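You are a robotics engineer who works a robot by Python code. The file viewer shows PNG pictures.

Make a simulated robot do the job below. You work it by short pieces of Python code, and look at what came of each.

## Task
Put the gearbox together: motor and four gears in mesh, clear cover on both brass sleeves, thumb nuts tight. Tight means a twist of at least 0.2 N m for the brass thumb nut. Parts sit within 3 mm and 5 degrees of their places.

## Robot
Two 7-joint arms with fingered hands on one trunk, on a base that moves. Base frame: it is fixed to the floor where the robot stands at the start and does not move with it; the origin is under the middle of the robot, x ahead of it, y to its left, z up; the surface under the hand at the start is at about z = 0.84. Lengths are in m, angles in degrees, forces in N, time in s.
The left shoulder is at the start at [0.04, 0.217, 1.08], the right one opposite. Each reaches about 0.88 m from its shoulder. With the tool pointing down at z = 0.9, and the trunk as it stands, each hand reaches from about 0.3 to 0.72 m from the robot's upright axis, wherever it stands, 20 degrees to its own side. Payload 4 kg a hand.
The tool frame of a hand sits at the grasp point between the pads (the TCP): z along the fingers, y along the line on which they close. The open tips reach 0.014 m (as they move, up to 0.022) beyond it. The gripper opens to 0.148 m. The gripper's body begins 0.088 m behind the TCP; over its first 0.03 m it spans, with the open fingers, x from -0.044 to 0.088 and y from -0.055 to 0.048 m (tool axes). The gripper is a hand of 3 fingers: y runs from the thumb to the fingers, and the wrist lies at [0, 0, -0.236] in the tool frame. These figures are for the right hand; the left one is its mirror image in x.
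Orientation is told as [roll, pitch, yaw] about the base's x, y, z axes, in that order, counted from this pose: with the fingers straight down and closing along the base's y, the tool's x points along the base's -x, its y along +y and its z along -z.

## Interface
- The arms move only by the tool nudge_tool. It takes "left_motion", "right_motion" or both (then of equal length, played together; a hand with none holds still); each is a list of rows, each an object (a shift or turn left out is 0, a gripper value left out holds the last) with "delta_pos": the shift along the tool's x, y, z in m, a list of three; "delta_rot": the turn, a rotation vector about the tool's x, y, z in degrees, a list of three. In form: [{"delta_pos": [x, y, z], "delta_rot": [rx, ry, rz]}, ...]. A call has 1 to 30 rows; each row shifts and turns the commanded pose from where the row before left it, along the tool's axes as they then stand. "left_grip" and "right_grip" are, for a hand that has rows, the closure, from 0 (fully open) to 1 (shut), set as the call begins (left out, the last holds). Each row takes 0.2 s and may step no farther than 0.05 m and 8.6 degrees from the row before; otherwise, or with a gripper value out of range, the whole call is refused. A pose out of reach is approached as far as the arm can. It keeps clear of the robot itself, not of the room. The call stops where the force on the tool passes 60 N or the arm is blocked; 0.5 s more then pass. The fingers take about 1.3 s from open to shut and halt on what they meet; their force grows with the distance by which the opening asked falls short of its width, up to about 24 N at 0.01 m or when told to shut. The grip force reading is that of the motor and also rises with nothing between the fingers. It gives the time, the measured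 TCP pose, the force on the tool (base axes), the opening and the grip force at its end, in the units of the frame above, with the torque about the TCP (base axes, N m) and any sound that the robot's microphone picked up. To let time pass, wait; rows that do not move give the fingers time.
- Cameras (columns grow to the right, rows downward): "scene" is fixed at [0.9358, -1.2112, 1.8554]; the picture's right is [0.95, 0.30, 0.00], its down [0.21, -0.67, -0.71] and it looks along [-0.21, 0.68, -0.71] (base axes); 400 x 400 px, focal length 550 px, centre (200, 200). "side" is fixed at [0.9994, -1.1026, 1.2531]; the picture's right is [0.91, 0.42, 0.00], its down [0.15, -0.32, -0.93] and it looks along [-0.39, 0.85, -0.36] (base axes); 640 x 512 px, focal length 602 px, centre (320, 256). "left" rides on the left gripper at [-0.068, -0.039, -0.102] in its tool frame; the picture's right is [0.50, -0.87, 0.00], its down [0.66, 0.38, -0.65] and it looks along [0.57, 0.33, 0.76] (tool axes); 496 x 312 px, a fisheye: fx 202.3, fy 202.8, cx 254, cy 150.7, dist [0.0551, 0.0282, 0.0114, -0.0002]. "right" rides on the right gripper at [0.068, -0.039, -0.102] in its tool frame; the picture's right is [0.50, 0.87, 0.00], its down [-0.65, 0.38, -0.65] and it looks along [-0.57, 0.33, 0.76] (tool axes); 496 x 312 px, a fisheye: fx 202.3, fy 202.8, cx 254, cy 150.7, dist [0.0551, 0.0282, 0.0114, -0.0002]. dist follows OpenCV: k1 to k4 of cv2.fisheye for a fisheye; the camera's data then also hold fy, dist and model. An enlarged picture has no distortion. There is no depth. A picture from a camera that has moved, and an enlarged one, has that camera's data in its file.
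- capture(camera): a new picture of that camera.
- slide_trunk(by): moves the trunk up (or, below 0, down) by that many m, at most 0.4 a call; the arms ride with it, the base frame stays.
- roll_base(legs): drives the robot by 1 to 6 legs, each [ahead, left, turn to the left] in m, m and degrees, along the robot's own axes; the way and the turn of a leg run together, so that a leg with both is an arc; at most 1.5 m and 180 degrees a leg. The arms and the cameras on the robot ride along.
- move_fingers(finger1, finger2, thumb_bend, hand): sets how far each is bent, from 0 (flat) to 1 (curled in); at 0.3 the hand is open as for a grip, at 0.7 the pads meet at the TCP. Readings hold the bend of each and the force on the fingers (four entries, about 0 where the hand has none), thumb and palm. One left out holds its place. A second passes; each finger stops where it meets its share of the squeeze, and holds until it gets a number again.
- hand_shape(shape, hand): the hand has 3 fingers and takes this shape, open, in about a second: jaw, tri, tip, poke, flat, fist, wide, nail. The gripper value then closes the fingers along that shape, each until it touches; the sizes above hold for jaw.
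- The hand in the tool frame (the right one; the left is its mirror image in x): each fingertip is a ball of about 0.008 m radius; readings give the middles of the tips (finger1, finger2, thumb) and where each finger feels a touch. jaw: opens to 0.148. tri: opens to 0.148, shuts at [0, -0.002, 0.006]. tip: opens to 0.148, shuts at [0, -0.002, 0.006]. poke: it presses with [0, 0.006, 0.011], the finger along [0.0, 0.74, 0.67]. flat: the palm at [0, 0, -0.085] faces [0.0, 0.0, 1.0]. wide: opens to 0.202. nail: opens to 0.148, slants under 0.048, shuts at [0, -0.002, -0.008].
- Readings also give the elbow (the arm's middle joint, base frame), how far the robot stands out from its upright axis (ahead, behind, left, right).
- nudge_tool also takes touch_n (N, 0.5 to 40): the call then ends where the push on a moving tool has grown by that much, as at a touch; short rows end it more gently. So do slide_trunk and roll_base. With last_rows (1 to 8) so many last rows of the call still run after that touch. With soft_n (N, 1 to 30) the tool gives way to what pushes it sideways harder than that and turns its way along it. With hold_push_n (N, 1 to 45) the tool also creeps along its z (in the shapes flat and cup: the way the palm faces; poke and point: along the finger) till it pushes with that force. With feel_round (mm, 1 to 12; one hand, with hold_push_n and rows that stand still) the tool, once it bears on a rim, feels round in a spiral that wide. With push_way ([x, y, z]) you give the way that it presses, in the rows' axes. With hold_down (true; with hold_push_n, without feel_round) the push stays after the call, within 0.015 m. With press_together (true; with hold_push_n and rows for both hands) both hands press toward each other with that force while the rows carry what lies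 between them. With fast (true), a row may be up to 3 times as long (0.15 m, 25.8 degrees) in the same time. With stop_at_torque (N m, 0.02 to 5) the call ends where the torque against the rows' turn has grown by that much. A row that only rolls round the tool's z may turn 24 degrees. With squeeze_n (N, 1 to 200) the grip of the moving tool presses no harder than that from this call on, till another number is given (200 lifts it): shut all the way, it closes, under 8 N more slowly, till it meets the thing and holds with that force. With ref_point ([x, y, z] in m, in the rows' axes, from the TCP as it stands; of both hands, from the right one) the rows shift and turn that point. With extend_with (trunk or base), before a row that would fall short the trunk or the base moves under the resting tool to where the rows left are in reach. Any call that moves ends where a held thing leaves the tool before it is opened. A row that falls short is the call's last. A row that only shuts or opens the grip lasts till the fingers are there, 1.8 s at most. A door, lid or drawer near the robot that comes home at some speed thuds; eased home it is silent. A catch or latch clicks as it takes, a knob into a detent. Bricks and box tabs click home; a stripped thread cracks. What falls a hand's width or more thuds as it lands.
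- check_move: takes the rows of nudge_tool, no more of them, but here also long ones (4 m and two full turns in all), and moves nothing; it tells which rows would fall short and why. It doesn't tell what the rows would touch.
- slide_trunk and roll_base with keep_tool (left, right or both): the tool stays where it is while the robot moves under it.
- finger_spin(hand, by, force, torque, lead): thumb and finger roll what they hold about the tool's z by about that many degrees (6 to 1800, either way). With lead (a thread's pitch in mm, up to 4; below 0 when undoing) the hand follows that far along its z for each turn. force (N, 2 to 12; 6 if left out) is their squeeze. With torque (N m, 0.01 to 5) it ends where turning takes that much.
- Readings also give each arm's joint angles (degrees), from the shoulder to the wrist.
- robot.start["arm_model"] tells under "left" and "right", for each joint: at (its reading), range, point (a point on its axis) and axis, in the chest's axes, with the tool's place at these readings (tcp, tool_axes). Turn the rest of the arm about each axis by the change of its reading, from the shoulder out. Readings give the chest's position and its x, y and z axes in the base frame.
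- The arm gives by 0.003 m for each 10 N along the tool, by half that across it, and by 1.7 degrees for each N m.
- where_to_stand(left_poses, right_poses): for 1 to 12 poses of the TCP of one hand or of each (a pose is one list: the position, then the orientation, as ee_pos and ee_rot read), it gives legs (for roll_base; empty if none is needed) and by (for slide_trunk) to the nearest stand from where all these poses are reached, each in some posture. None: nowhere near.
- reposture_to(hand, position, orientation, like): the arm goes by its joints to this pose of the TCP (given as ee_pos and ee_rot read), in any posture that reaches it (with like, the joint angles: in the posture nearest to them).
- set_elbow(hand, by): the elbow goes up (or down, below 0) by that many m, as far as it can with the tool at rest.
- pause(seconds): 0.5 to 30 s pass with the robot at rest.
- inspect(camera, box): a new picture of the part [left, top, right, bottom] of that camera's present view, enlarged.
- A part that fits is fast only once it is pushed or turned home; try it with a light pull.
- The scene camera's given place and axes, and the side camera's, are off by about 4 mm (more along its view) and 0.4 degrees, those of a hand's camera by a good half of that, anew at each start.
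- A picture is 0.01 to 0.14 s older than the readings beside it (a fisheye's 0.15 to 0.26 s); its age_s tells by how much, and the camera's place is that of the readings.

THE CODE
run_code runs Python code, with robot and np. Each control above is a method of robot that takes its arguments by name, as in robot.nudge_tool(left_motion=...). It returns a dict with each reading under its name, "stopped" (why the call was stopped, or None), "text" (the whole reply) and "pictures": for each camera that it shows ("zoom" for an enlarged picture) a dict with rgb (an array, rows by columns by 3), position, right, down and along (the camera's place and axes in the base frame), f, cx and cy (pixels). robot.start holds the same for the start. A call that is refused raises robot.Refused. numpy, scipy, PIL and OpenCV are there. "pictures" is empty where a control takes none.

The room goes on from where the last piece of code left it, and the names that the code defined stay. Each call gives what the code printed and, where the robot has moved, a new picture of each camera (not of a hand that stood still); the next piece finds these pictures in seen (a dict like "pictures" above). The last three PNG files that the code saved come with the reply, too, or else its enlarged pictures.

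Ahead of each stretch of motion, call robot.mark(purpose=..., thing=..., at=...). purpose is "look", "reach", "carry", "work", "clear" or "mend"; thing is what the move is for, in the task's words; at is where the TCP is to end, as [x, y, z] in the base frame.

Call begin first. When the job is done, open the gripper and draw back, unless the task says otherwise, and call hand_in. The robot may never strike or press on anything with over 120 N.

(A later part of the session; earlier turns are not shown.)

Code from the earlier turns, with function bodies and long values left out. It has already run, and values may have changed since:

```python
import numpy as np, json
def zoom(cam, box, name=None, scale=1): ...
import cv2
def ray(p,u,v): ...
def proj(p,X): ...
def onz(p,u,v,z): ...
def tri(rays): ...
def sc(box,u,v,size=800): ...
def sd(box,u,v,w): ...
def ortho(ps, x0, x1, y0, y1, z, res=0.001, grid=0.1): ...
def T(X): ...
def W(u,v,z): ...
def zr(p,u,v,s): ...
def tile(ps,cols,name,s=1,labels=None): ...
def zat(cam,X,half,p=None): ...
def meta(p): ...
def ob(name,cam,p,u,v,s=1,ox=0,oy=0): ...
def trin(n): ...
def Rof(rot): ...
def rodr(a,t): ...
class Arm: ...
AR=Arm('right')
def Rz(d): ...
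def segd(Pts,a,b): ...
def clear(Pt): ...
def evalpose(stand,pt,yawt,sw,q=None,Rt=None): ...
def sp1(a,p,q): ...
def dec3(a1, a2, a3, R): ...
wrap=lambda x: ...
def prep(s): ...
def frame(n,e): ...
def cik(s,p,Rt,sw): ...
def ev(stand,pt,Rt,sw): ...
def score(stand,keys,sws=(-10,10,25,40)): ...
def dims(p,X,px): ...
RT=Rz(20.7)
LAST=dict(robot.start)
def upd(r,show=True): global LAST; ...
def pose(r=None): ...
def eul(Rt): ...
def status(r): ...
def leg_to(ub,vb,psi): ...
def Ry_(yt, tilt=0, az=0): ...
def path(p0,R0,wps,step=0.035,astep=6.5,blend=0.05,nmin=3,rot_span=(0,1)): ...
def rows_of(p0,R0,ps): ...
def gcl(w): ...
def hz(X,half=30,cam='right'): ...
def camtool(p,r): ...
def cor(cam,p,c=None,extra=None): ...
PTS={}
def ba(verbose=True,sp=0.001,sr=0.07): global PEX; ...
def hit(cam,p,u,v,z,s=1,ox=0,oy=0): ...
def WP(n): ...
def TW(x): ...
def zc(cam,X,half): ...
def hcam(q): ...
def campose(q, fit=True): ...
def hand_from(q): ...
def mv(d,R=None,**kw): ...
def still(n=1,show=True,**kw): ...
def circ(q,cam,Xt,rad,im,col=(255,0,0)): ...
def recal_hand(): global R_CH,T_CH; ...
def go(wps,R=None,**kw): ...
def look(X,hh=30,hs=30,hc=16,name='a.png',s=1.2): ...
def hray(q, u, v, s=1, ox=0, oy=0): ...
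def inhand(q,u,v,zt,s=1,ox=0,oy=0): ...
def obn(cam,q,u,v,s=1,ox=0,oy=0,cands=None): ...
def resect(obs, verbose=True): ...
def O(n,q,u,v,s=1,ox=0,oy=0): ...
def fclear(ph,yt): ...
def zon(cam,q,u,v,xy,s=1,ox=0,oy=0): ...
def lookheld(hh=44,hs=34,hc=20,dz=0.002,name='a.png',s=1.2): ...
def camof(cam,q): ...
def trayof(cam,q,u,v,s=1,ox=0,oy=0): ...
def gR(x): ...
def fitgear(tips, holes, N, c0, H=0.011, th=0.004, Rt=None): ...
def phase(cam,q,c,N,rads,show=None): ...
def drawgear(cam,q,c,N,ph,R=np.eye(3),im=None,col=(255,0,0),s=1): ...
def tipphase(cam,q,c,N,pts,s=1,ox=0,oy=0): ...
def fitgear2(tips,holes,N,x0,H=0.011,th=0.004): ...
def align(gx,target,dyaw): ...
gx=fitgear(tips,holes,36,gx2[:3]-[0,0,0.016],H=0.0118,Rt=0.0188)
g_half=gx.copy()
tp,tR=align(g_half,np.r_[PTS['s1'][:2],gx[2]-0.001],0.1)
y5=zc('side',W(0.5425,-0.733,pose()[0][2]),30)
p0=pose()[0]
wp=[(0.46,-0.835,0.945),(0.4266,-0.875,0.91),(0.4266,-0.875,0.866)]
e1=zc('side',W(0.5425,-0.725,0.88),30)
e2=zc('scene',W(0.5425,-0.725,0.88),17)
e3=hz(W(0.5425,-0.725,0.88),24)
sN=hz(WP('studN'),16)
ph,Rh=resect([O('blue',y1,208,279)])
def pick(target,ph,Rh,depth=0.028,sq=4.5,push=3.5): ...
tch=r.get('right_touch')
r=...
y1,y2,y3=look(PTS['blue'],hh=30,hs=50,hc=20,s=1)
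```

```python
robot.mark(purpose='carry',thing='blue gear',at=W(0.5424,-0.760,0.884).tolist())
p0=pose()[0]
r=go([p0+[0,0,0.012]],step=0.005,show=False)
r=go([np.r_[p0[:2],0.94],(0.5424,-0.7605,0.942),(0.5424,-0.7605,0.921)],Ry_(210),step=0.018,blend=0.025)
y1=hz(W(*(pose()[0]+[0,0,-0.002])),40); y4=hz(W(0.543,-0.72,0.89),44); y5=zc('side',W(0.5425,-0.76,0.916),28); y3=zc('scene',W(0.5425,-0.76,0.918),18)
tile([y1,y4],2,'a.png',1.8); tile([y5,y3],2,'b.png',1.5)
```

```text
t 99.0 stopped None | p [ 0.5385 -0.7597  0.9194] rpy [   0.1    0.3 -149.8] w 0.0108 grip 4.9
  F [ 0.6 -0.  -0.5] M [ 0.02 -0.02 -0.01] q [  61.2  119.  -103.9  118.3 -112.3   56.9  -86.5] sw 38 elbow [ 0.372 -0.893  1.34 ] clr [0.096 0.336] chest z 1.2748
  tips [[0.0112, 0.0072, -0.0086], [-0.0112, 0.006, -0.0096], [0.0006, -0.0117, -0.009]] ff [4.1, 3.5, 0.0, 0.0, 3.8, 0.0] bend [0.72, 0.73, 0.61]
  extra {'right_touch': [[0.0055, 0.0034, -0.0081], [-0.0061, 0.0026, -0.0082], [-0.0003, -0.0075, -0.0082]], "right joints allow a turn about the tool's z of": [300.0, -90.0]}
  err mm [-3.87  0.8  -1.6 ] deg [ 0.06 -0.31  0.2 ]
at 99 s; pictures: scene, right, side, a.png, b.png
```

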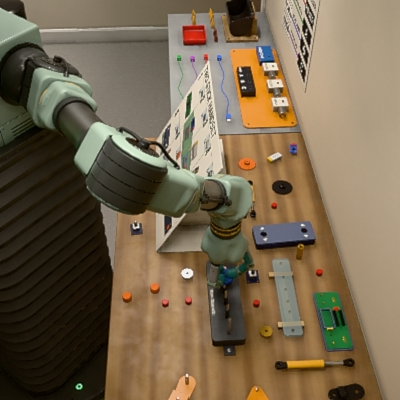

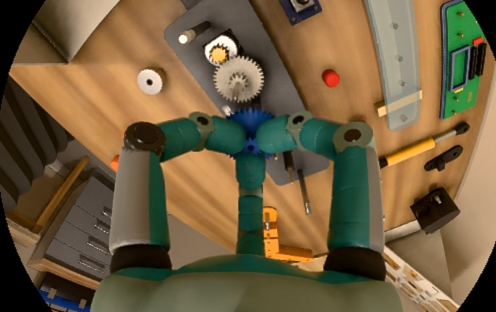

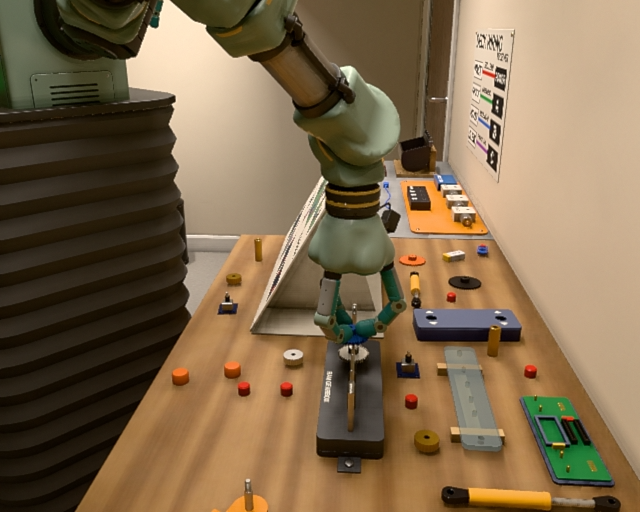

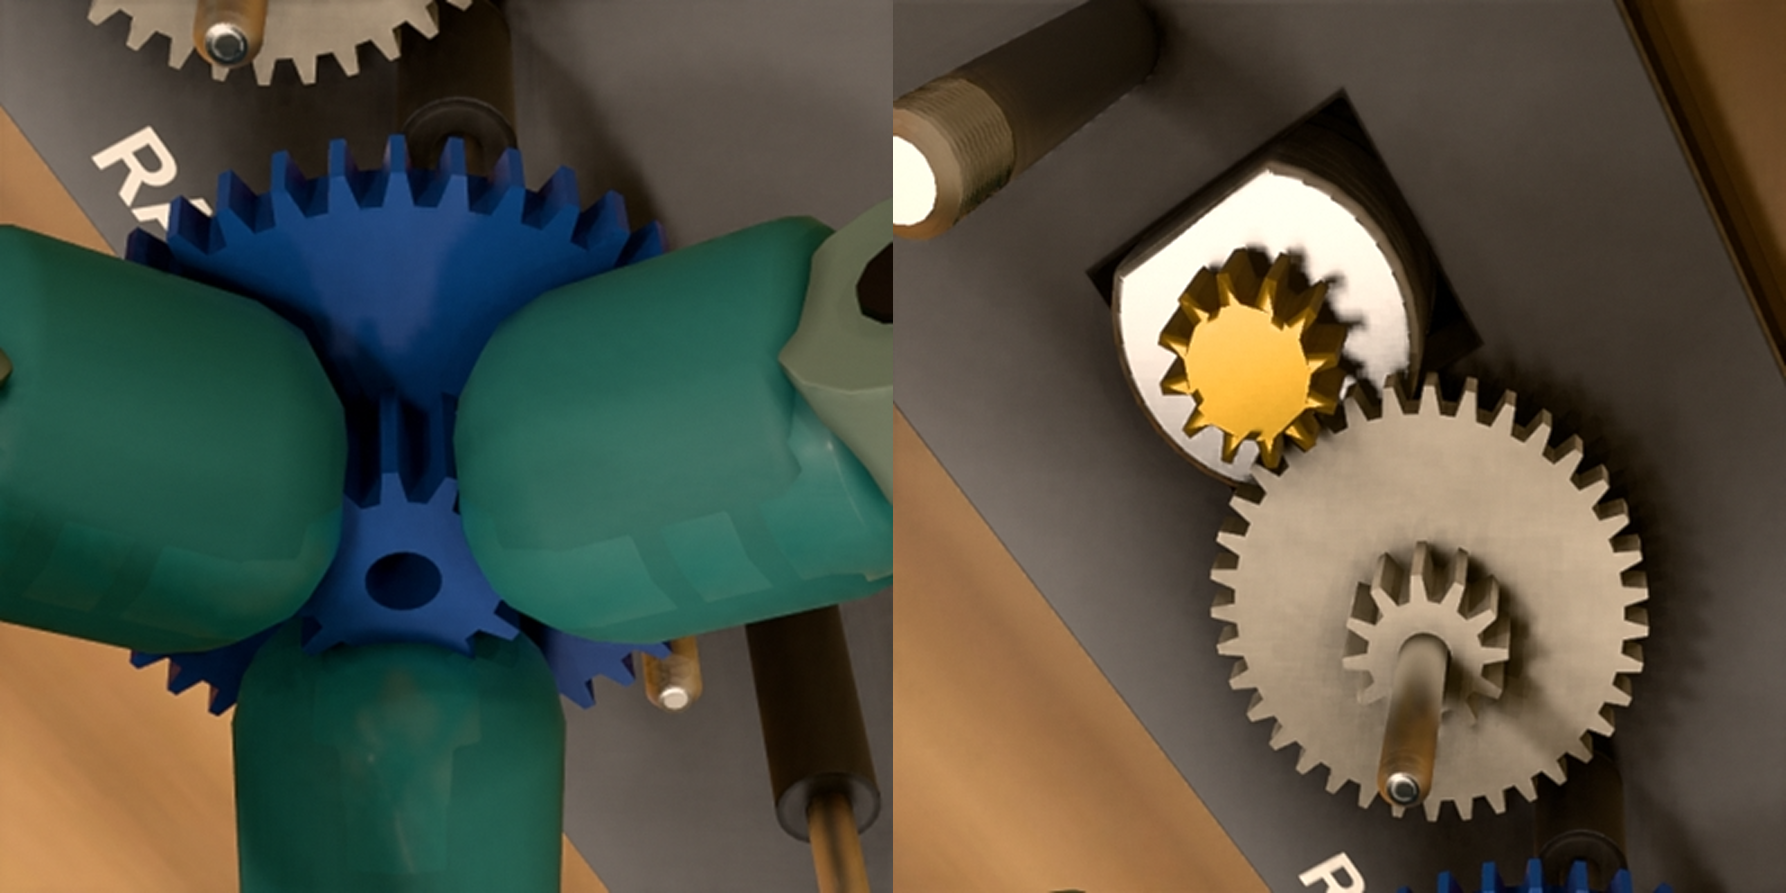

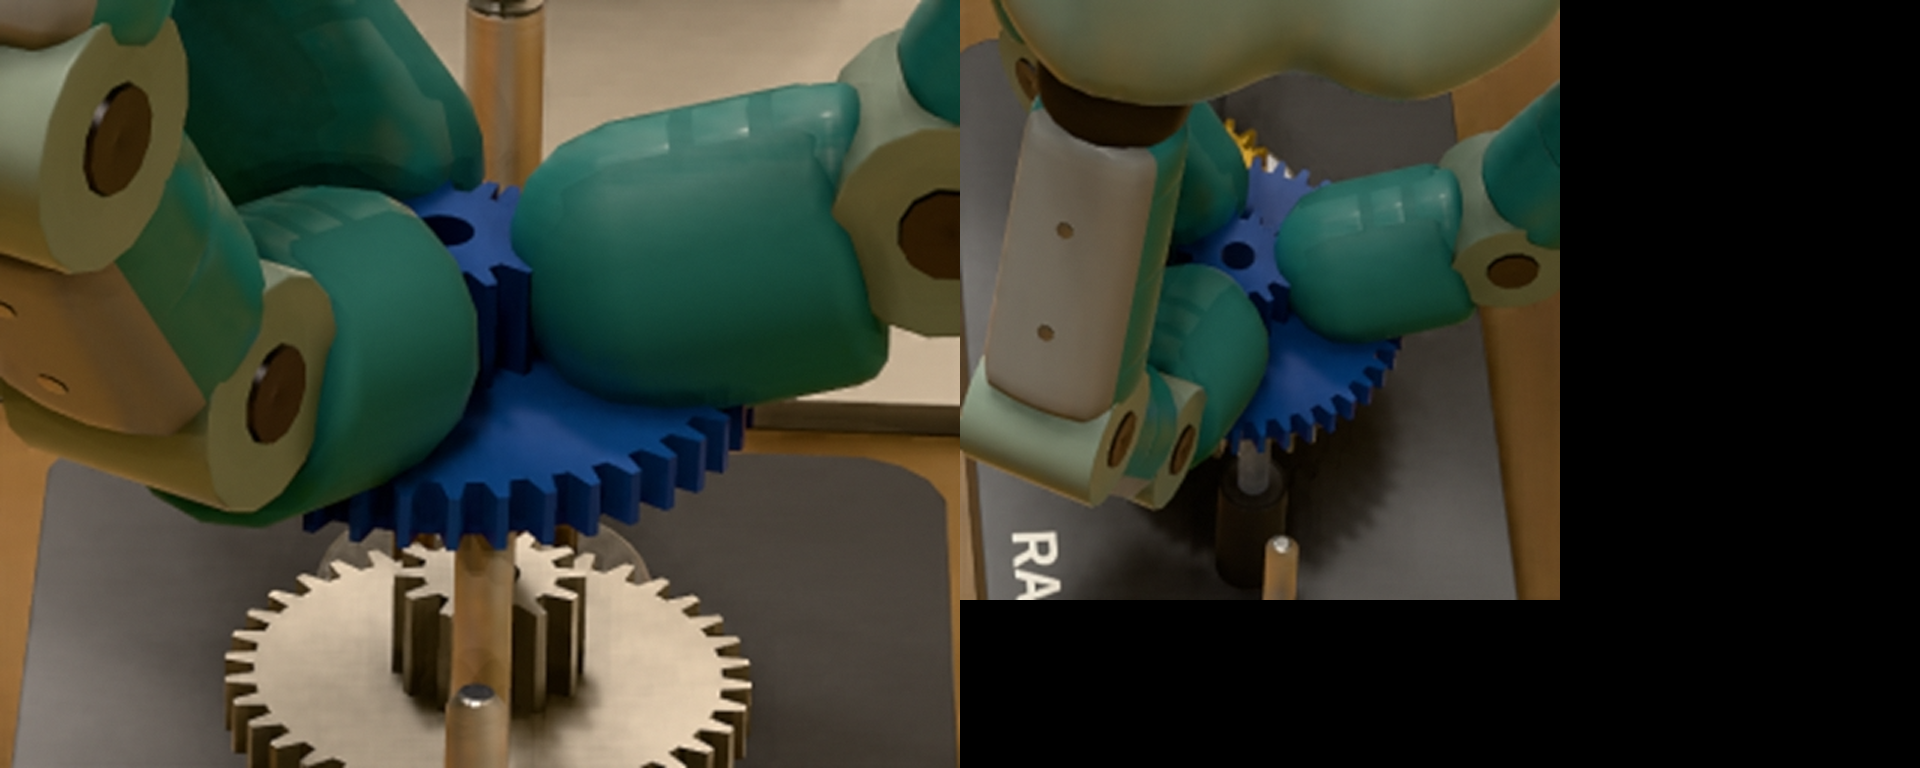

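```python
ob('s1','right',y4,1402,789,1.8,893,0); ob('s3','right',y1,674,697,1.8)
for u,v in ((1343,86),(1484,345),(1085,271)): obn('right',y4,u,v,1.8,893,0,cands=['pFL','pFR','pNL','pNR'])
ob('bh','right',y1,403,580,1.8); ob('bh','side',y5,451,230,1.5); ob('bh','scene',y3,1238,255,1.5,960,0)
ba(False); recal_hand()
for n in ('s1','s2','s3','bh'): print(n,PTS[n])
HP,HR=hand_from(y1); print(HP,pose()[0]); print('motor pinion now',hit('right',y4,1247,371,PTS['pinion'][2],1.8,893,0),PTS['pinion'])
tips=[(trayof('right',y1,u,v,1.8),0) for u,v in [(134,230),(178,198),(226,171),(280,151),(338,139),(396,135),(454,138),(511,149),(565,167),(615,193),(658,223)]]
tips+=[(trayof('right',y1,u,v,1.8),1) for u,v in [(222,213),(277,192),(336,179),(397,175),(456,178),(515,190),(570,208),(138,665),(175,692),(217,714),(586,705),(629,682),(668,655)]]
tips+=[(trayof('side',y5,u,v,1.5),0) for u,v in [(311,531),(357,540),(404,546),(453,549),(502,547),(549,543),(594,535),(634,524),(671,509),(701,492),(724,473)]]
tips+=[(trayof('side',y5,u,v,1.5),1) for u,v in [(453,497),(502,496),(550,491),(595,483),(636,472),(672,457),(703,441)]]
holes=[trayof('right',y1,403,580,1.8),trayof('side',y5,451,230,1.5),trayof('scene',y3,1238,255,1.5,960,0)]
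gx=fitgear(tips,holes,42,pose()[0]+[0,0,-0.003],H=0.0115); gx=fitgear2(tips,holes,42,gx,H=0.0115)
wt=[(1378,590),(1416,577),(1458,585),(1491,614),(1504,655),(1497,694),(1362,700),(1345,662),(1352,620)]
wc=np.r_[PTS['s1'][:2],0.8862]; print(np.array([hit('right',y4,u,v,wc[2],1.8,893,0)-wc for u,v in wt])[:,:2].round(4).tolist())
wph=tipphase('right',y4,wc,12,wt,1.8,893,0); print(wph)
def want(ph_pin,Np,N,cp,cg):
    # phase the wheel needs so that a tooth stands in the pinion's gap
    az=np.degrees(np.arctan2(*(np.array(cg)-cp)[1::-1])); P=360/Np
    gap=(ph_pin+P/2-az+P/2)%P-P/2
    return az+180-gap*Np/N
w_=want(wph,12,42,PTS['s1'],PTS['s2']); dy=(w_-np.degrees(gx[5])+180/42)%(360/42)-180/42; print('turn',dy,'to shaft',(PTS['s2']-gx[:3])*1000)
```

```text
pFR [  5.7 -10.5]
pNR [  5.  -10.9]
pFL [  5.8 -10.3]
hand centre [-0.0005  0.0002]
s1 [ 0.5424 -0.7333  0.9103]
s2 [ 0.5422 -0.7602  0.9101]
s3 [ 0.5421 -0.7913  0.91  ]
bh [ 0.5391 -0.7593  0.9278]
[ 0.5383 -0.7597  0.9202] [ 0.5385 -0.7597  0.9194]
motor pinion now [ 0.5422 -0.7088  0.8834] [ 0.5428 -0.7092  0.8834]
gear bottom [ 0.5387 -0.7588  0.9162] axis [ 1.8 -2.8] phase -0.26 res [0.36 0.36 0.25 0.17 0.12 0.07 0.16 0.24 0.29 0.3  0.3  0.1  0.03 0.07
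 0.16 0.3  0.38 0.43 0.51 0.42 0.39 0.35 0.24 0.18 0.32 0.24 0.13 0.09
 0.14 0.07 0.04 0.08 0.11 0.22 0.37 0.13 0.15 0.14 0.12 0.13 0.17 0.27
 0.39 0.95 0.41]
gear bottom [ 0.5387 -0.759   0.9158] axis [ 1.8 -1.9] phase -0.04 Rt,H,th [0.0217 0.012  0.0041] res [0.12 0.12 0.11 0.09 0.07 0.02 0.08 0.11 0.11 0.15 0.13 0.09 0.1  0.1
 0.12 0.2  0.24 0.25 0.11 0.03 0.05 0.35 0.24 0.24 0.16 0.09 0.01 0.03
 0.11 0.09 0.13 0.1  0.19 0.19 0.17 0.2  0.16 0.09 0.06 0.1  0.09 0.21
 0.39 0.92 0.29 0.3 ]
[[-0.0001, 0.0064], [0.0031, 0.0057], [0.0057, 0.0035], [0.0068, 0.0001], [0.0059, -0.0033], [0.0037, -0.0059], [-0.0065, -0.0007], [-0.0059, 0.0028], [-0.0033, 0.0054]]
phases [1.  1.2 1.2 1.  0.6 1.8 5.9 4.7 1.8]
2.0972662079933557
turn -1.0228450513585434 to shaft [ 3.5518 -1.2349 -5.6896]
at 99 s; pictures: none, as the robot has not moved
```

```python
g_in=HR.T@(gx[:3]-HP); h_in=HR.T@(PTS['bh']-HP)
g_=gx.copy(); g_[3:5]*=0.8
tp,tR=align(g_,PTS['s2']+[0,0,0.0025],dy)
r=go([tp],tR,step=0.002,still=1)
def predshow(items,name='a.png',s=1.2,cols=3):
    ims=[]
    for cam,q,Xs in items:
        im=cv2.resize(q['rgb'],None,fx=s,fy=s,interpolation=cv2.INTER_CUBIC)
        ims.append(im)
    tile(ims,cols,name)
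y1=hz(W(*(pose()[0]+[0,0,-0.002])),44); y4=hz(W(0.543,-0.705,0.89),30); y5=zc('side',W(0.5425,-0.76,0.914),24)
tile([y1,y4,y5],3,'a.png',1)
```

```text
t 100.4 stopped None | p [ 0.5433 -0.7628  0.9178] rpy [   2.1    0.6 -150.8] w 0.0108 grip 5.3
  F [ 0.2  0.8 -0.8] M [ 0.01  0.01 -0.01] q [  60.9  118.3 -104.   119.  -116.    57.   -82.1] sw 38 elbow [ 0.38  -0.897  1.342] clr [0.09  0.334] chest z 1.2748
  tips [[0.0112, 0.0072, -0.0086], [-0.0112, 0.006, -0.0096], [0.0006, -0.0117, -0.009]] ff [4.0, 3.5, 0.0, 0.1, 3.8, 0.0] bend [0.72, 0.73, 0.61]
  extra {'right_touch': [[0.0061, 0.0039, -0.0073], [-0.0063, 0.0025, -0.0079], [0.0, -0.0072, -0.0083]], "right joints allow a turn about the tool's z of": [300.0, -100.0]}
  err mm [ 1.39 -1.99  1.58] deg [-0.07  0.21  0.  ]
at 100 s; pictures: scene, right, side, a.png
```

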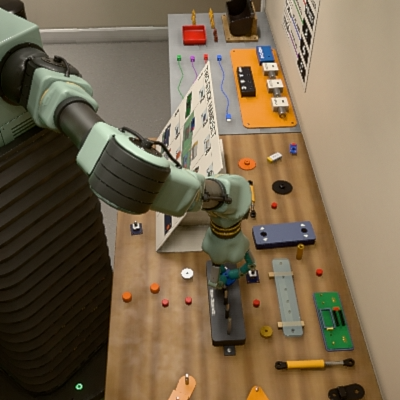

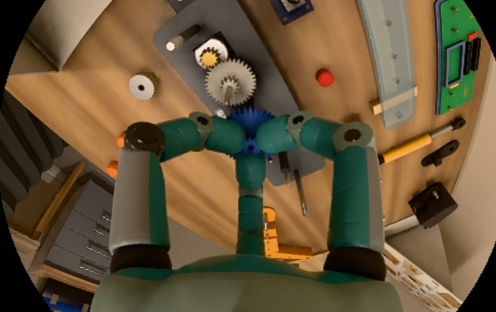

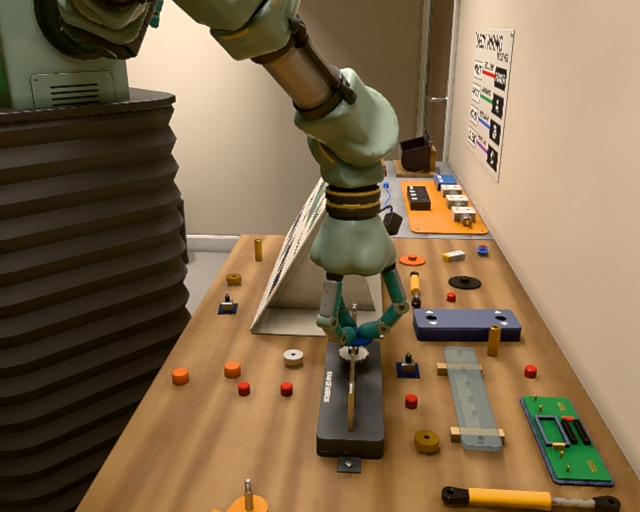

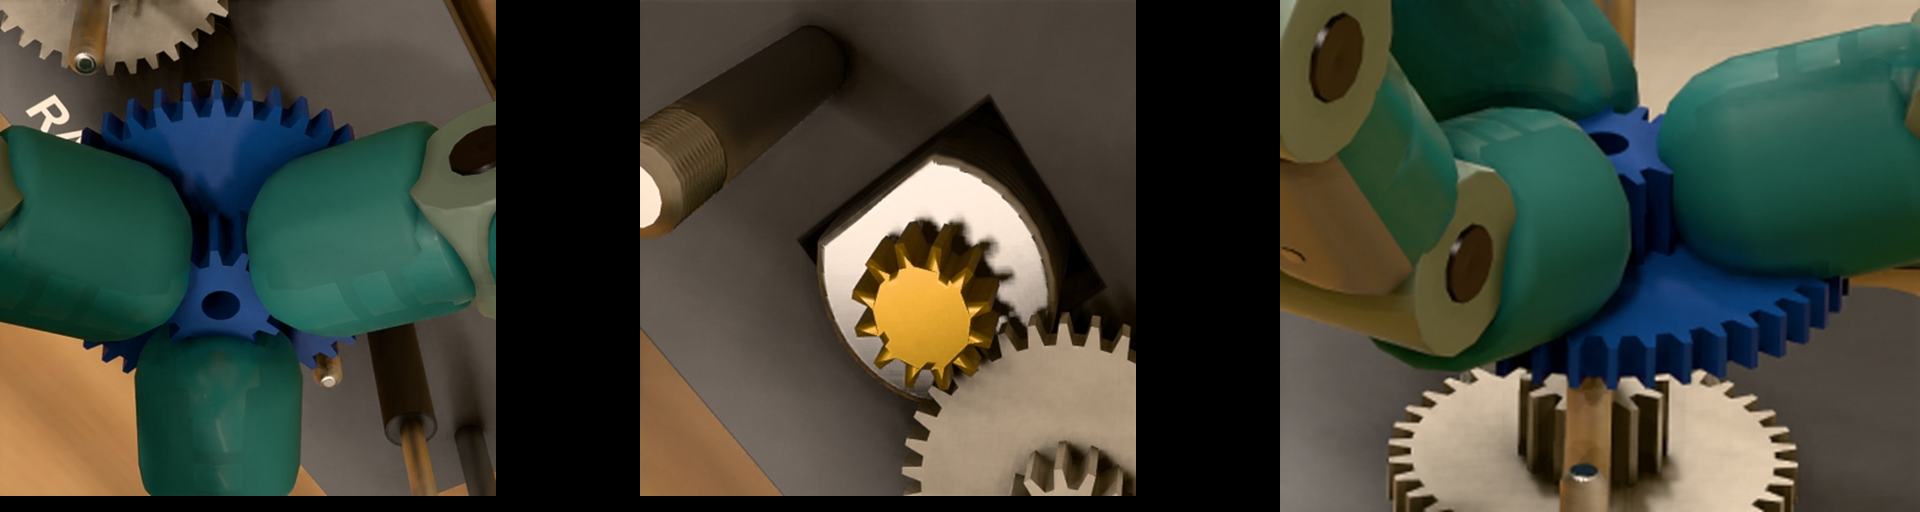

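```python
HP,HR=resect([O('s1',y1,85,64),O('s3',y1,328,382),O('pFR',y4,989,94,1,640,0),O('pNR',y4,1107,287,1,640,0),O('pFL',y4,797,240,1,640,0)])
gb=HP+HR@g_in; print('gear bottom',gb,'to shaft',(PTS['s2']-gb)*1000)
X,e=tri([trayof('right',y1,221,305),trayof('side',y5,1609,144,1,1280,0)]); print('bore top seen',X,e,'predicted',HP+HR@h_in)
```

```text
pose fix [ 0.14  0.47 -2.16] [0.03 0.05 0.07] res mm [0.05 0.17 0.08 0.22 0.1 ]
gear bottom [ 0.5431 -0.7599  0.9127] to shaft [-0.892  -0.3074 -2.621 ]
bore top seen [ 0.5433 -0.7599  0.9248] [np.float64(0.00020366651259167223), np.float64(0.00020366651259161474)] predicted [ 0.5433 -0.7599  0.9247]
at 100 s; pictures: none, as the robot has not moved
```

```python
def insert(d,depth,touch=2.5,R=None,step=0.002):
    p0,R0=pose(); R=R0 if R is None else R
    ps=[(p0+np.r_[d[:2],-0.0002],R),(p0+np.r_[d[:2],-0.0006],R)]
    z=0.0006
    while z<depth-1e-6:
        z=min(depth,z+(0.0012 if z<0.005 else step)); ps.append((p0+np.r_[d[:2],-z],R))
    r=upd(robot.nudge_tool(right_motion=rows_of(p0,R0,ps),touch_n=touch)); print('  went',np.round((pose()[0]-p0)*1000,1)); return r
r=insert(PTS['s2']-gb,0.0325)
def lookat(X):
    y1=hz(W(*(pose()[0]+[0,0.004,-0.002])),40); y5=zc('side',W(*X),32); y3=zc('scene',W(*X),19)
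    tile([y1,y5,y3],3,'a.png',1); return y1,y5,y3
_=lookat(np.r_[PTS['s2'][:2],pose()[0][2]])
```

```text
t 105.2 stopped stopped in row 20 (right hand): the force on the tool changed by as much as was asked; the commanded pose now lies on the row's line, as far along as the tool got | p [ 0.5425 -0.7608  0.8862] rpy [   2.1    0.6 -150.8] w 0.0104 grip 4.9
  F [-2.9 -0.8  0. ] M [ 0.05 -0.02 -0.02] q [  63.1  114.9 -110.5  116.4 -118.5   52.7  -78.2] sw 41 elbow [ 0.396 -0.889  1.325] clr [0.083 0.324] chest z 1.2745
  tips [[0.0116, 0.006, -0.0093], [-0.0107, 0.0062, -0.0071], [0.0005, -0.0126, -0.0085]] ff [3.2, 4.5, 0.0, 0.0, 4.2, 0.0] bend [0.73, 0.73, 0.61]
  extra {'right_touch': [[0.0056, 0.0034, -0.008], [-0.0055, 0.0031, -0.0082], [0.0002, -0.0061, -0.0085]], "right joints allow a turn about the tool's z of": [300.0, -100.0], 'stopped in row 20 (right hand)': "the force on the tool changed by as much as was asked; the commanded pose now lies on the row's line, as far along as the tool got"}
  went [ -0.8   2.  -31.6]
at 105 s; pictures: scene, right, side, a.png
```

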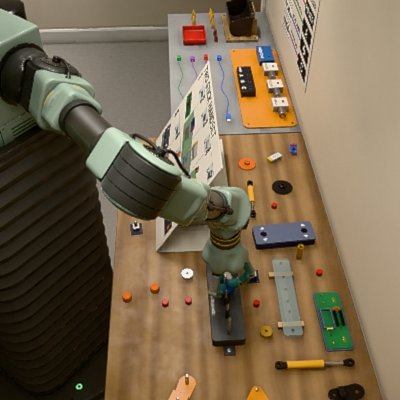

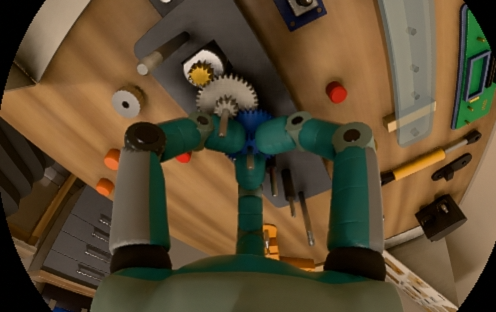

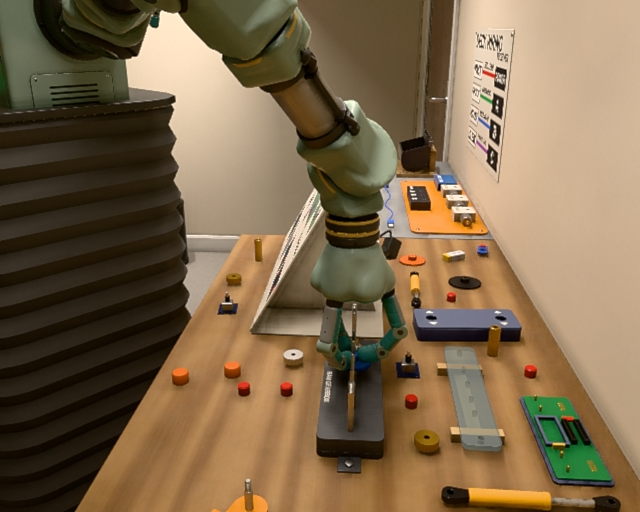

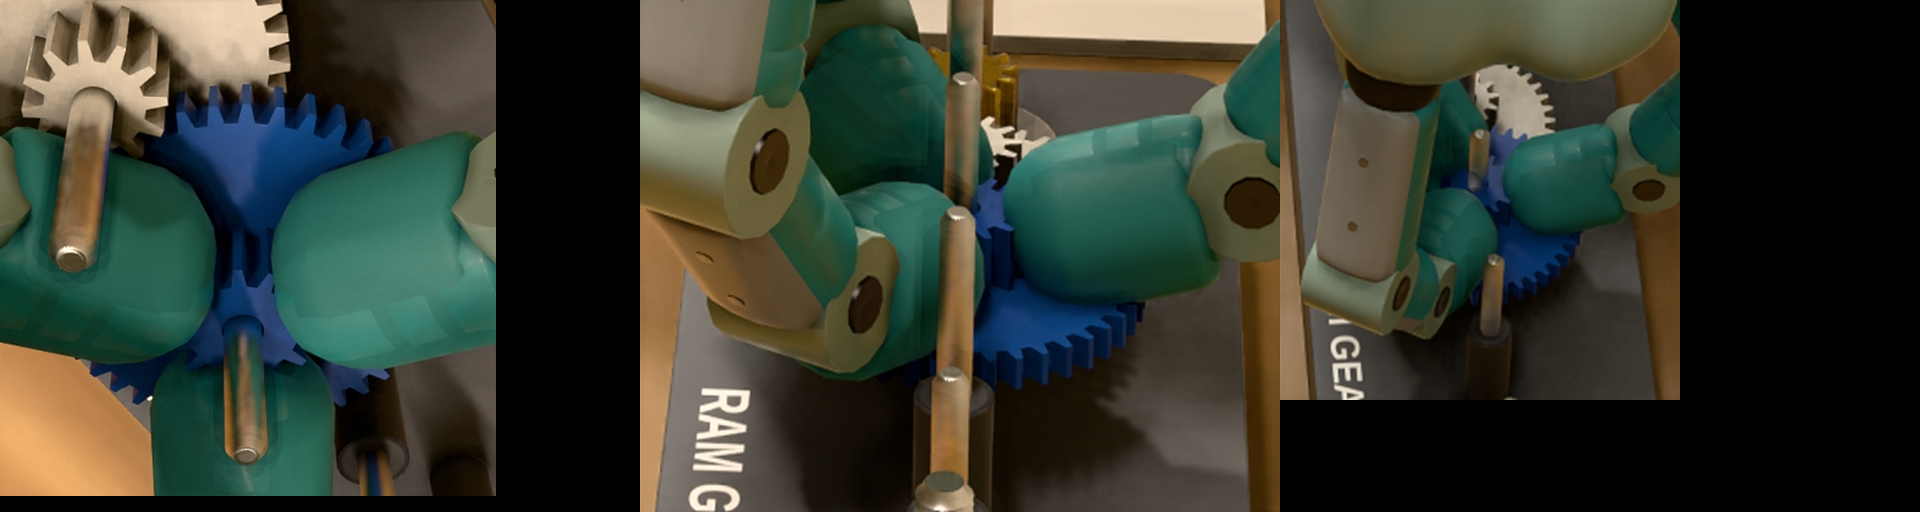

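```python
robot.mark(purpose='clear',thing='blue gear',at=W(0.542,-0.761,0.95).tolist())
r=still(1,right_grip=gcl(0.022),show=False)
r=mv([-0.0005,0,0.064],step=0.014)
e1=zc('side',W(0.5425,-0.745,0.884),34); e2=zc('scene',W(0.5425,-0.745,0.884),19); e3=hz(W(0.5425,-0.752,0.886),30); tile([e1,e2,e3],3,'b.png',1)
def chest():
    return T(LAST['chest position']), RT.T@np.array(LAST['chest axes']).T
def armpts(q):
    c,Rc=chest(); x,R,P,Ax=AR.fk(q); return Rc@x+c,Rc@R,P@Rc.T+c
def sim(q,wps,R1,show=True,**kw):
    x,R,P=armpts(q); c,Rc=chest(); out=[]; worst=9
    for p,Rr in path(x,R,(wps,R1),step=0.01,astep=3,**kw):
        q,e=AR.ik(Rc.T@(p-c),Rc.T@Rr,q); cl=clear(armpts(q)[2]); worst=min(worst,cl[0]); 
    print('end q',np.round(q),'sw %.0f'%AR.swivel(AR.fk(q)[2]),'err %.4f'%e,'clear end %.3f worst %.3f'%(cl[0],worst)); return q
print('check on earlier moves')
sim(np.array([98,52.4,-122.5,69.6,-98.3,79.6,74.6]),[(0.70,-0.708,0.96),(0.543,-0.708,0.95)],Ry_(90),blend=0.08); print('   was 98.8 121.3 -111.6 124.7 -131.5 97.1 24.1')
sim(np.array([98.3,121.7,-110.9,124.6,-131,97.4,25.3]),[(0.695,-0.705,0.96),(0.70,-0.58,0.955),(0.725,-0.52,0.945)],Ry_(266),blend=0.07); print('   was 84 77.9 -100 86 -116.5 88 -144.5')
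sim(np.array([86.8,125.8,-110,128.9,-133.4,78.8,-146.6]),[(0.46,-0.835,0.945),(0.4266,-0.875,0.91),(0.4266,-0.875,0.866)],Ry_(214)); print('   was 80.6 139 -128.1 114.4 -118.3 55 -111.6')
sim(np.array([81.3,136.2,-133.6,111.8,-118.3,48.9,-108.2]),[(0.425,-0.877,0.94),(0.5424,-0.7605,0.942),(0.5424,-0.7605,0.921)],Ry_(210)); print('   was 61.2 119 -103.9 118.3 -112.3 56.9 -86.5')
print('next'); qn=np.array(LAST['right_joint angles'])
sim(qn,[(0.69,-0.74,0.96),(0.68,-0.42,0.97),(0.6473,-0.317,0.96)],Ry_(210))
```

```text
t 108.4 stopped None | p [ 0.5422 -0.7614  0.9486] rpy [   2.2    0.6 -150.8] w 0.0214 grip 0.1
  F [-0.5  0.3  0. ] M [0.02 0.02 0.01] q [  60.3  121.7  -98.6  121.1 -113.9   62.1  -86.1] sw 35 elbow [ 0.364 -0.897  1.356] clr [0.104 0.345] chest z 1.2748
  tips [[0.0156, 0.0088, -0.0084], [-0.0158, 0.0089, -0.0078], [-0.0005, -0.0175, -0.009]] ff [0.1, 0.1, 0.1, 0.1, 0.0, 0.1] bend [0.7, 0.7, 0.57]
  extra {"right joints allow a turn about the tool's z of": [300.0, -90.0]}
  err mm [-0.19 -1.55 -1.1 ] deg [0. 0. 0.]
check on earlier moves
end q [ 106.  122. -115.  124. -136.  103.   21.] sw 1 err 0.0000 clear end 0.063 worst 0.063
   was 98.8 121.3 -111.6 124.7 -131.5 97.1 24.1
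end q [  87.   77. -105.   84. -114.   86. -145.] sw 14 err 0.0000 clear end 0.072 worst 0.072
   was 84 77.9 -100 86 -116.5 88 -144.5
end q [  94.  146. -125.  115. -128.   73. -122.] sw 21 err 0.0000 clear end 0.219 worst 0.090
   was 80.6 139 -128.1 114.4 -118.3 55 -111.6
end q [  70.  119. -107.  117. -115.   65.  -90.] sw 31 err 0.0000 clear end 0.093 worst 0.093
   was 61.2 119 -103.9 118.3 -112.3 56.9 -86.5
next
end q [  71.   54.  -75.   88. -136.  108.  -73.] sw -7 err 0.0000 clear end 0.027 worst 0.027
at 108 s; pictures: scene, right, side, b.png
```

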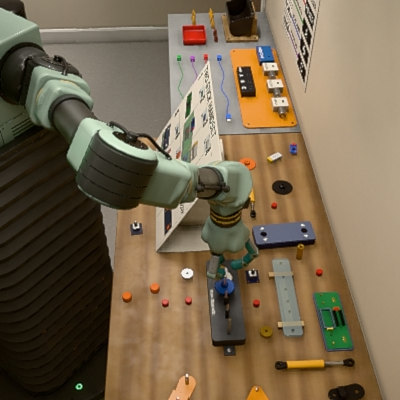

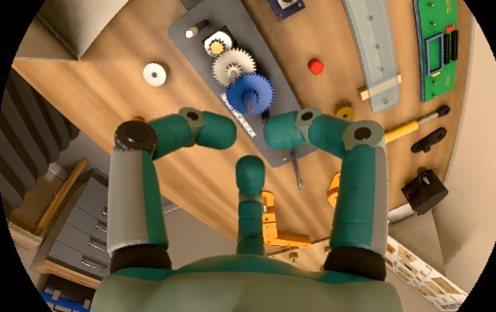

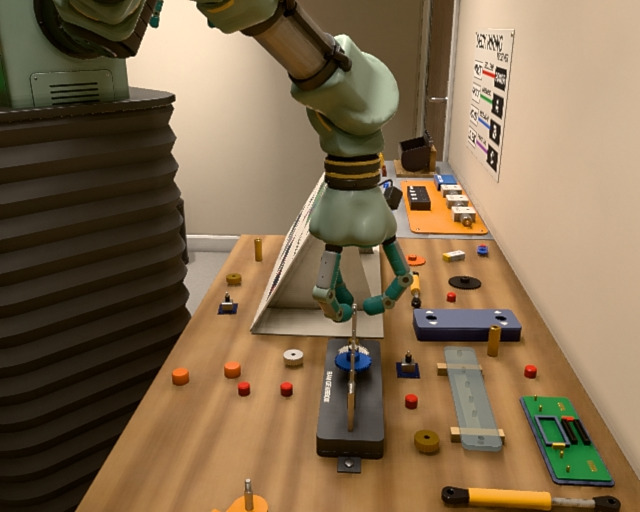

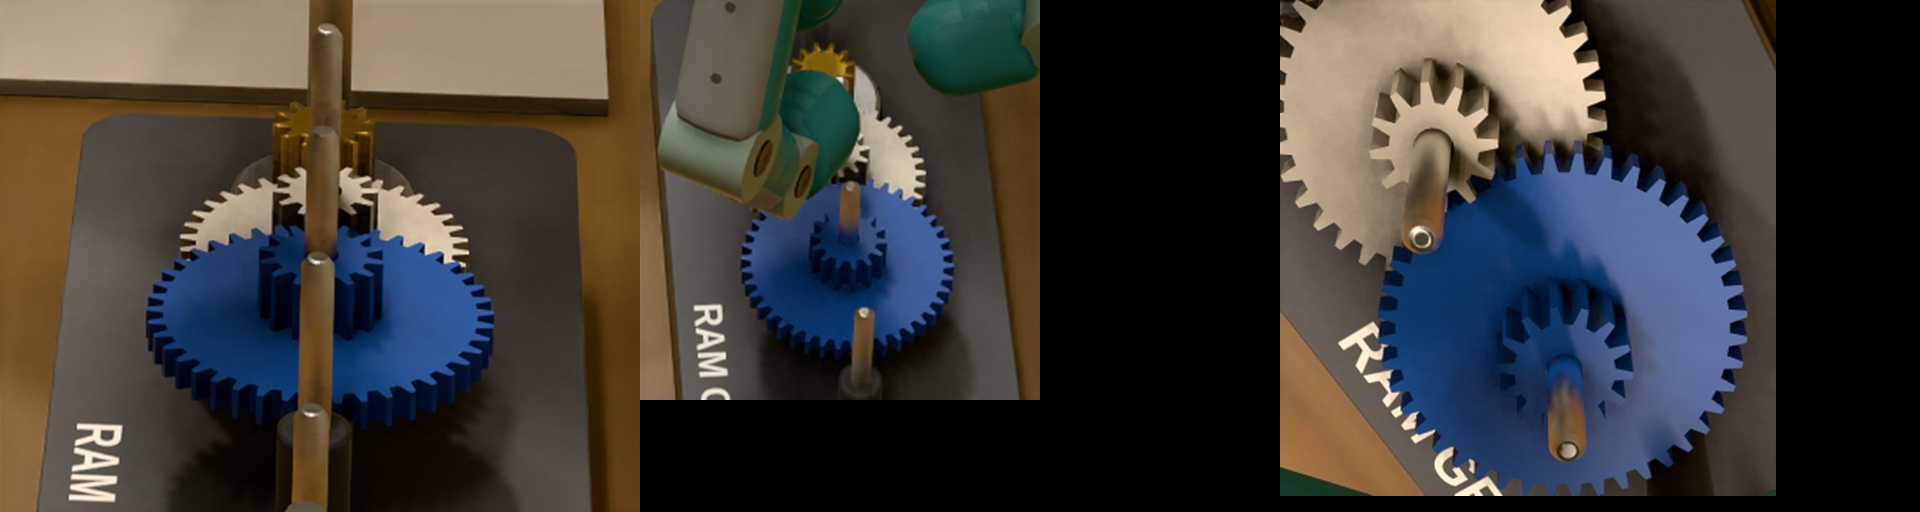

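```python
def rimz(cam,q,c,Rt,pts,s=1,ox=0,oy=0):
    o_=[]
    for u,v in pts:
        o,d=trayof(cam,q,u,v,s,ox,oy); a=d[:2]@d[:2]; w=o[:2]-c[:2]; b=w@d[:2]; D=b*b-a*(w@w-Rt*Rt); t=(-b-np.sqrt(max(D,0)))/a; o_.append(round((o+t*d)[2],4))
    return o_
print('blue bottom z',rimz('side',e1,PTS['s2'],0.02175,[(213,406),(237,417),(260,424),(363,429),(388,425),(412,417),(436,407)]))
x,R,P=armpts(qn); c,Rc=chest()
for sw in (10,0,-10):
    q,e=AR.ik(Rc.T@(x-c),Rc.T@R,qn,sw,it=200); print(sw,np.round(q),'elbow dz %.3f'%(armpts(q)[2][3,2]-P[3,2]))
    q2=sim(q,[(0.69,-0.74,0.96),(0.68,-0.42,0.96),(0.6473,-0.317,0.93)],Ry_(210)); sim(q2,[(0.6473,-0.317,0.843)],Ry_(210))
```

```text
blue bottom z [np.float64(0.881), np.float64(0.8807), np.float64(0.8805), np.float64(0.8806), np.float64(0.8806), np.float64(0.8808), np.float64(0.881)]
10 [  93.  126. -109.  121. -130.   91. -101.] elbow dz -0.098
end q [  88.   52. -108.   86. -114.   84.  -62.] sw 15 err 0.0000 clear end 0.060 worst 0.060
end q [  77.   49. -107.   78. -114.   73.  -60.] sw 18 err 0.0000 clear end 0.005 worst 0.005
0 [ 104.  129. -112.  121. -138.  103. -108.] elbow dz -0.141
end q [  96.   50. -122.   86. -104.   74.  -59.] sw 25 err 0.0000 clear end 0.063 worst 0.063
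end q [  85.   46. -121.   78. -104.   65.  -57.] sw 28 err 0.0000 clear end 0.022 worst 0.022
-10 [ 115.  132. -113.  121. -147.  116. -118.] elbow dz -0.184
end q [ 102.   47. -133.   86.  -96.   67.  -58.] sw 33 err 0.0000 clear end 0.063 worst 0.063
end q [  90.   44. -131.   78.  -96.   58.  -56.] sw 36 err 0.0000 clear end 0.030 worst 0.030
at 108 s; pictures: none, as the robot has not moved
```

```python
robot.mark(purpose='reach',thing='orange gear',at=W(0.6473,-0.317,0.843).tolist())
r=upd(robot.set_elbow(hand='right',by=-0.16))
OR=PTS['orange']
wp=[(0.69,-0.745,0.96),(0.685,-0.42,0.965),(OR[0],OR[1],0.95),(OR[0],OR[1],0.91)]
q2=sim(np.array(r['right_joint angles']),wp,Ry_(210))
r=go(wp,Ry_(210),step=0.034,blend=0.06)
sim(np.array(r['right_joint angles']),[(OR[0],OR[1],0.843)],Ry_(210))
y1,y2,y3=look(OR,hh=30,hs=40,hc=20,s=1)
```

```text
t 110.5 stopped None | p [ 0.5427 -0.7613  0.9491] rpy [   2.2    0.6 -150.8] w 0.0214 grip 0.0
  F [-0.2  0.8 -0.6] M [-0.01  0.    0.  ] q [ 109.2  130.2 -112.2  121.2 -141.8  109.4 -112.6] sw -5 elbow [ 0.306 -0.918  1.193] clr [0.104 0.385] chest z 1.2743
  tips [[0.0156, 0.0088, -0.0084], [-0.0158, 0.0089, -0.0078], [-0.0005, -0.0175, -0.009]] ff [0.0, 0.0, 0.0, 0.0, 0.1, 0.1] bend [0.7, 0.7, 0.57]
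end q [  97.   48. -129.   85. -100.   68.  -57.] sw 30 err 0.0000 clear end 0.054 worst 0.054
t 114.9 stopped None | p [ 0.6493 -0.3163  0.9108] rpy [  -0.1    0.  -150. ] w 0.0214 grip 0.1
  F [ 0.7 -0.4 -0.5] M [ 0.01 -0.    0.  ] q [  90.6   51.7 -115.    86.3 -109.8   77.2  -59.2] sw 20 elbow [ 0.582 -0.568  1.264] clr [0.054 0.158] chest z 1.2726
  tips [[0.0156, 0.0088, -0.0084], [-0.0158, 0.0089, -0.0078], [-0.0005, -0.0175, -0.009]] ff [0.0, 0.1, 0.0, 0.0, 0.1, 0.0] bend [0.7, 0.7, 0.57]
  extra {"right joints allow a turn about the tool's z of": [240.0, -110.0]}
  err mm [2.1  1.68 0.8 ] deg [ 0.09  0.05 -0.  ]
end q [  81.   48. -114.   79. -109.   69.  -58.] sw 23 err 0.0000 clear end 0.013 worst 0.013
at 115 s; pictures: scene, right, side, a.png
```

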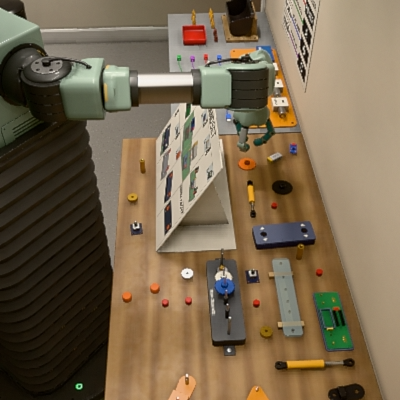

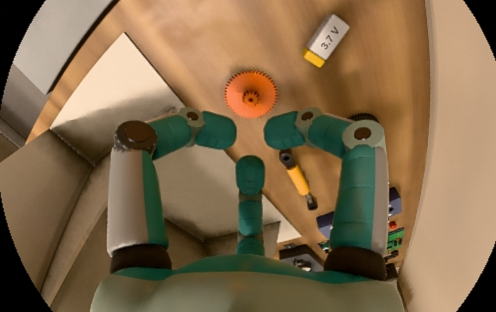

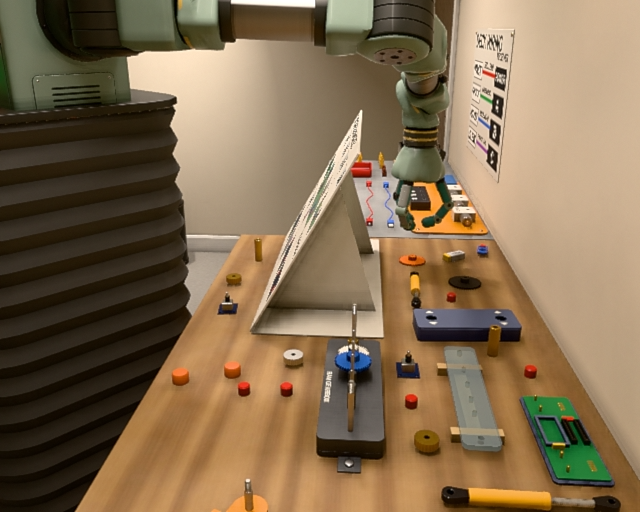

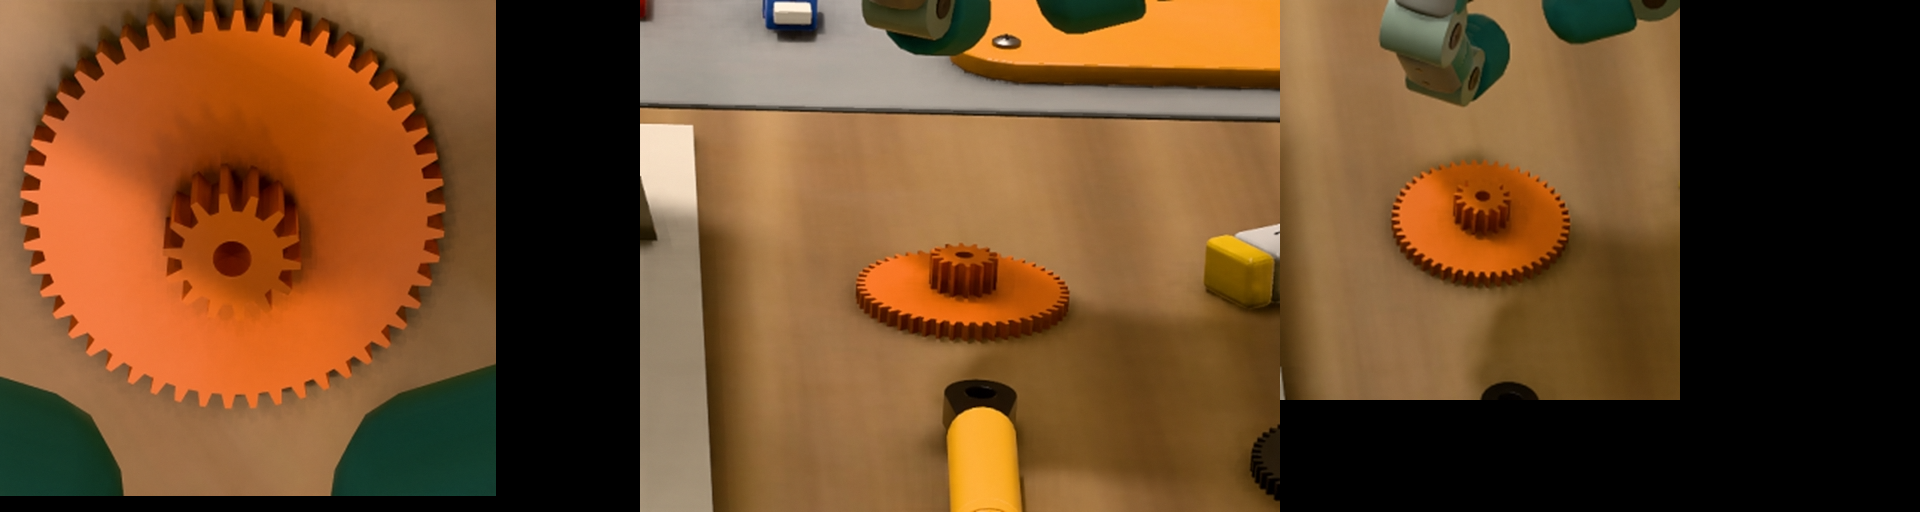

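```python
ph,Rh=resect([O('orange',y1,232,258)]); print(ph,pose()[0]); d=OR-ph
r=upd(robot.set_elbow(hand='right',by=0.04))
r=mv([d[0],d[1],0.862-ph[2]],step=0.014,width=0.023)
y1=hz(W(*OR),30); tile([y1],1,'a.png')
```

```text
pose fix [ 0.   -1.07  0.45] [-0.02 -0.    0.  ] res mm [0.02]
[ 0.6487 -0.3172  0.912 ] [ 0.6493 -0.3163  0.9108]
t 116.3 stopped None | p [ 0.6495 -0.3161  0.9106] rpy [  -0.1    0.  -150. ] w 0.0214 grip 0.2
  F [-0.2 -0.2 -0.3] M [ 0.04  0.   -0.01] q [ 101.4   46.6 -135.4   86.1  -94.6   63.   -56.3] sw 35 elbow [ 0.579 -0.539  1.306] clr [0.056 0.159] chest z 1.2745
  tips [[0.0156, 0.0088, -0.0084], [-0.0158, 0.0089, -0.0078], [-0.0005, -0.0175, -0.009]] ff [0.0, 0.1, 0.1, 0.0, 0.0, 0.0] bend [0.7, 0.7, 0.57]
t 117.9 stopped None | p [ 0.6481 -0.3205  0.8599] rpy [  -0.1   -0.1 -150. ] w 0.0228 grip 0.1
  F [ 0.6  0.1 -0.7] M [0.01 0.03 0.04] q [  88.4   47.7 -124.4   81.7 -102.8   63.8  -55.9] sw 30 elbow [ 0.58  -0.546  1.258] clr [0.036 0.159] chest z 1.2818
  tips [[0.018, 0.0095, -0.0082], [-0.0158, 0.0089, -0.0078], [-0.0002, -0.0192, -0.0081]] ff [0.1, 0.0, 0.0, 0.1, 0.0, 0.1] bend [0.69, 0.7, 0.57]
  extra {"right joints allow a turn about the tool's z of": [230.0, -110.0]}
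  err mm [ 0.02 -3.51 -0.69] deg [-0.05  0.09 -0.  ]
at 118 s; pictures: scene, right, side, a.png
```

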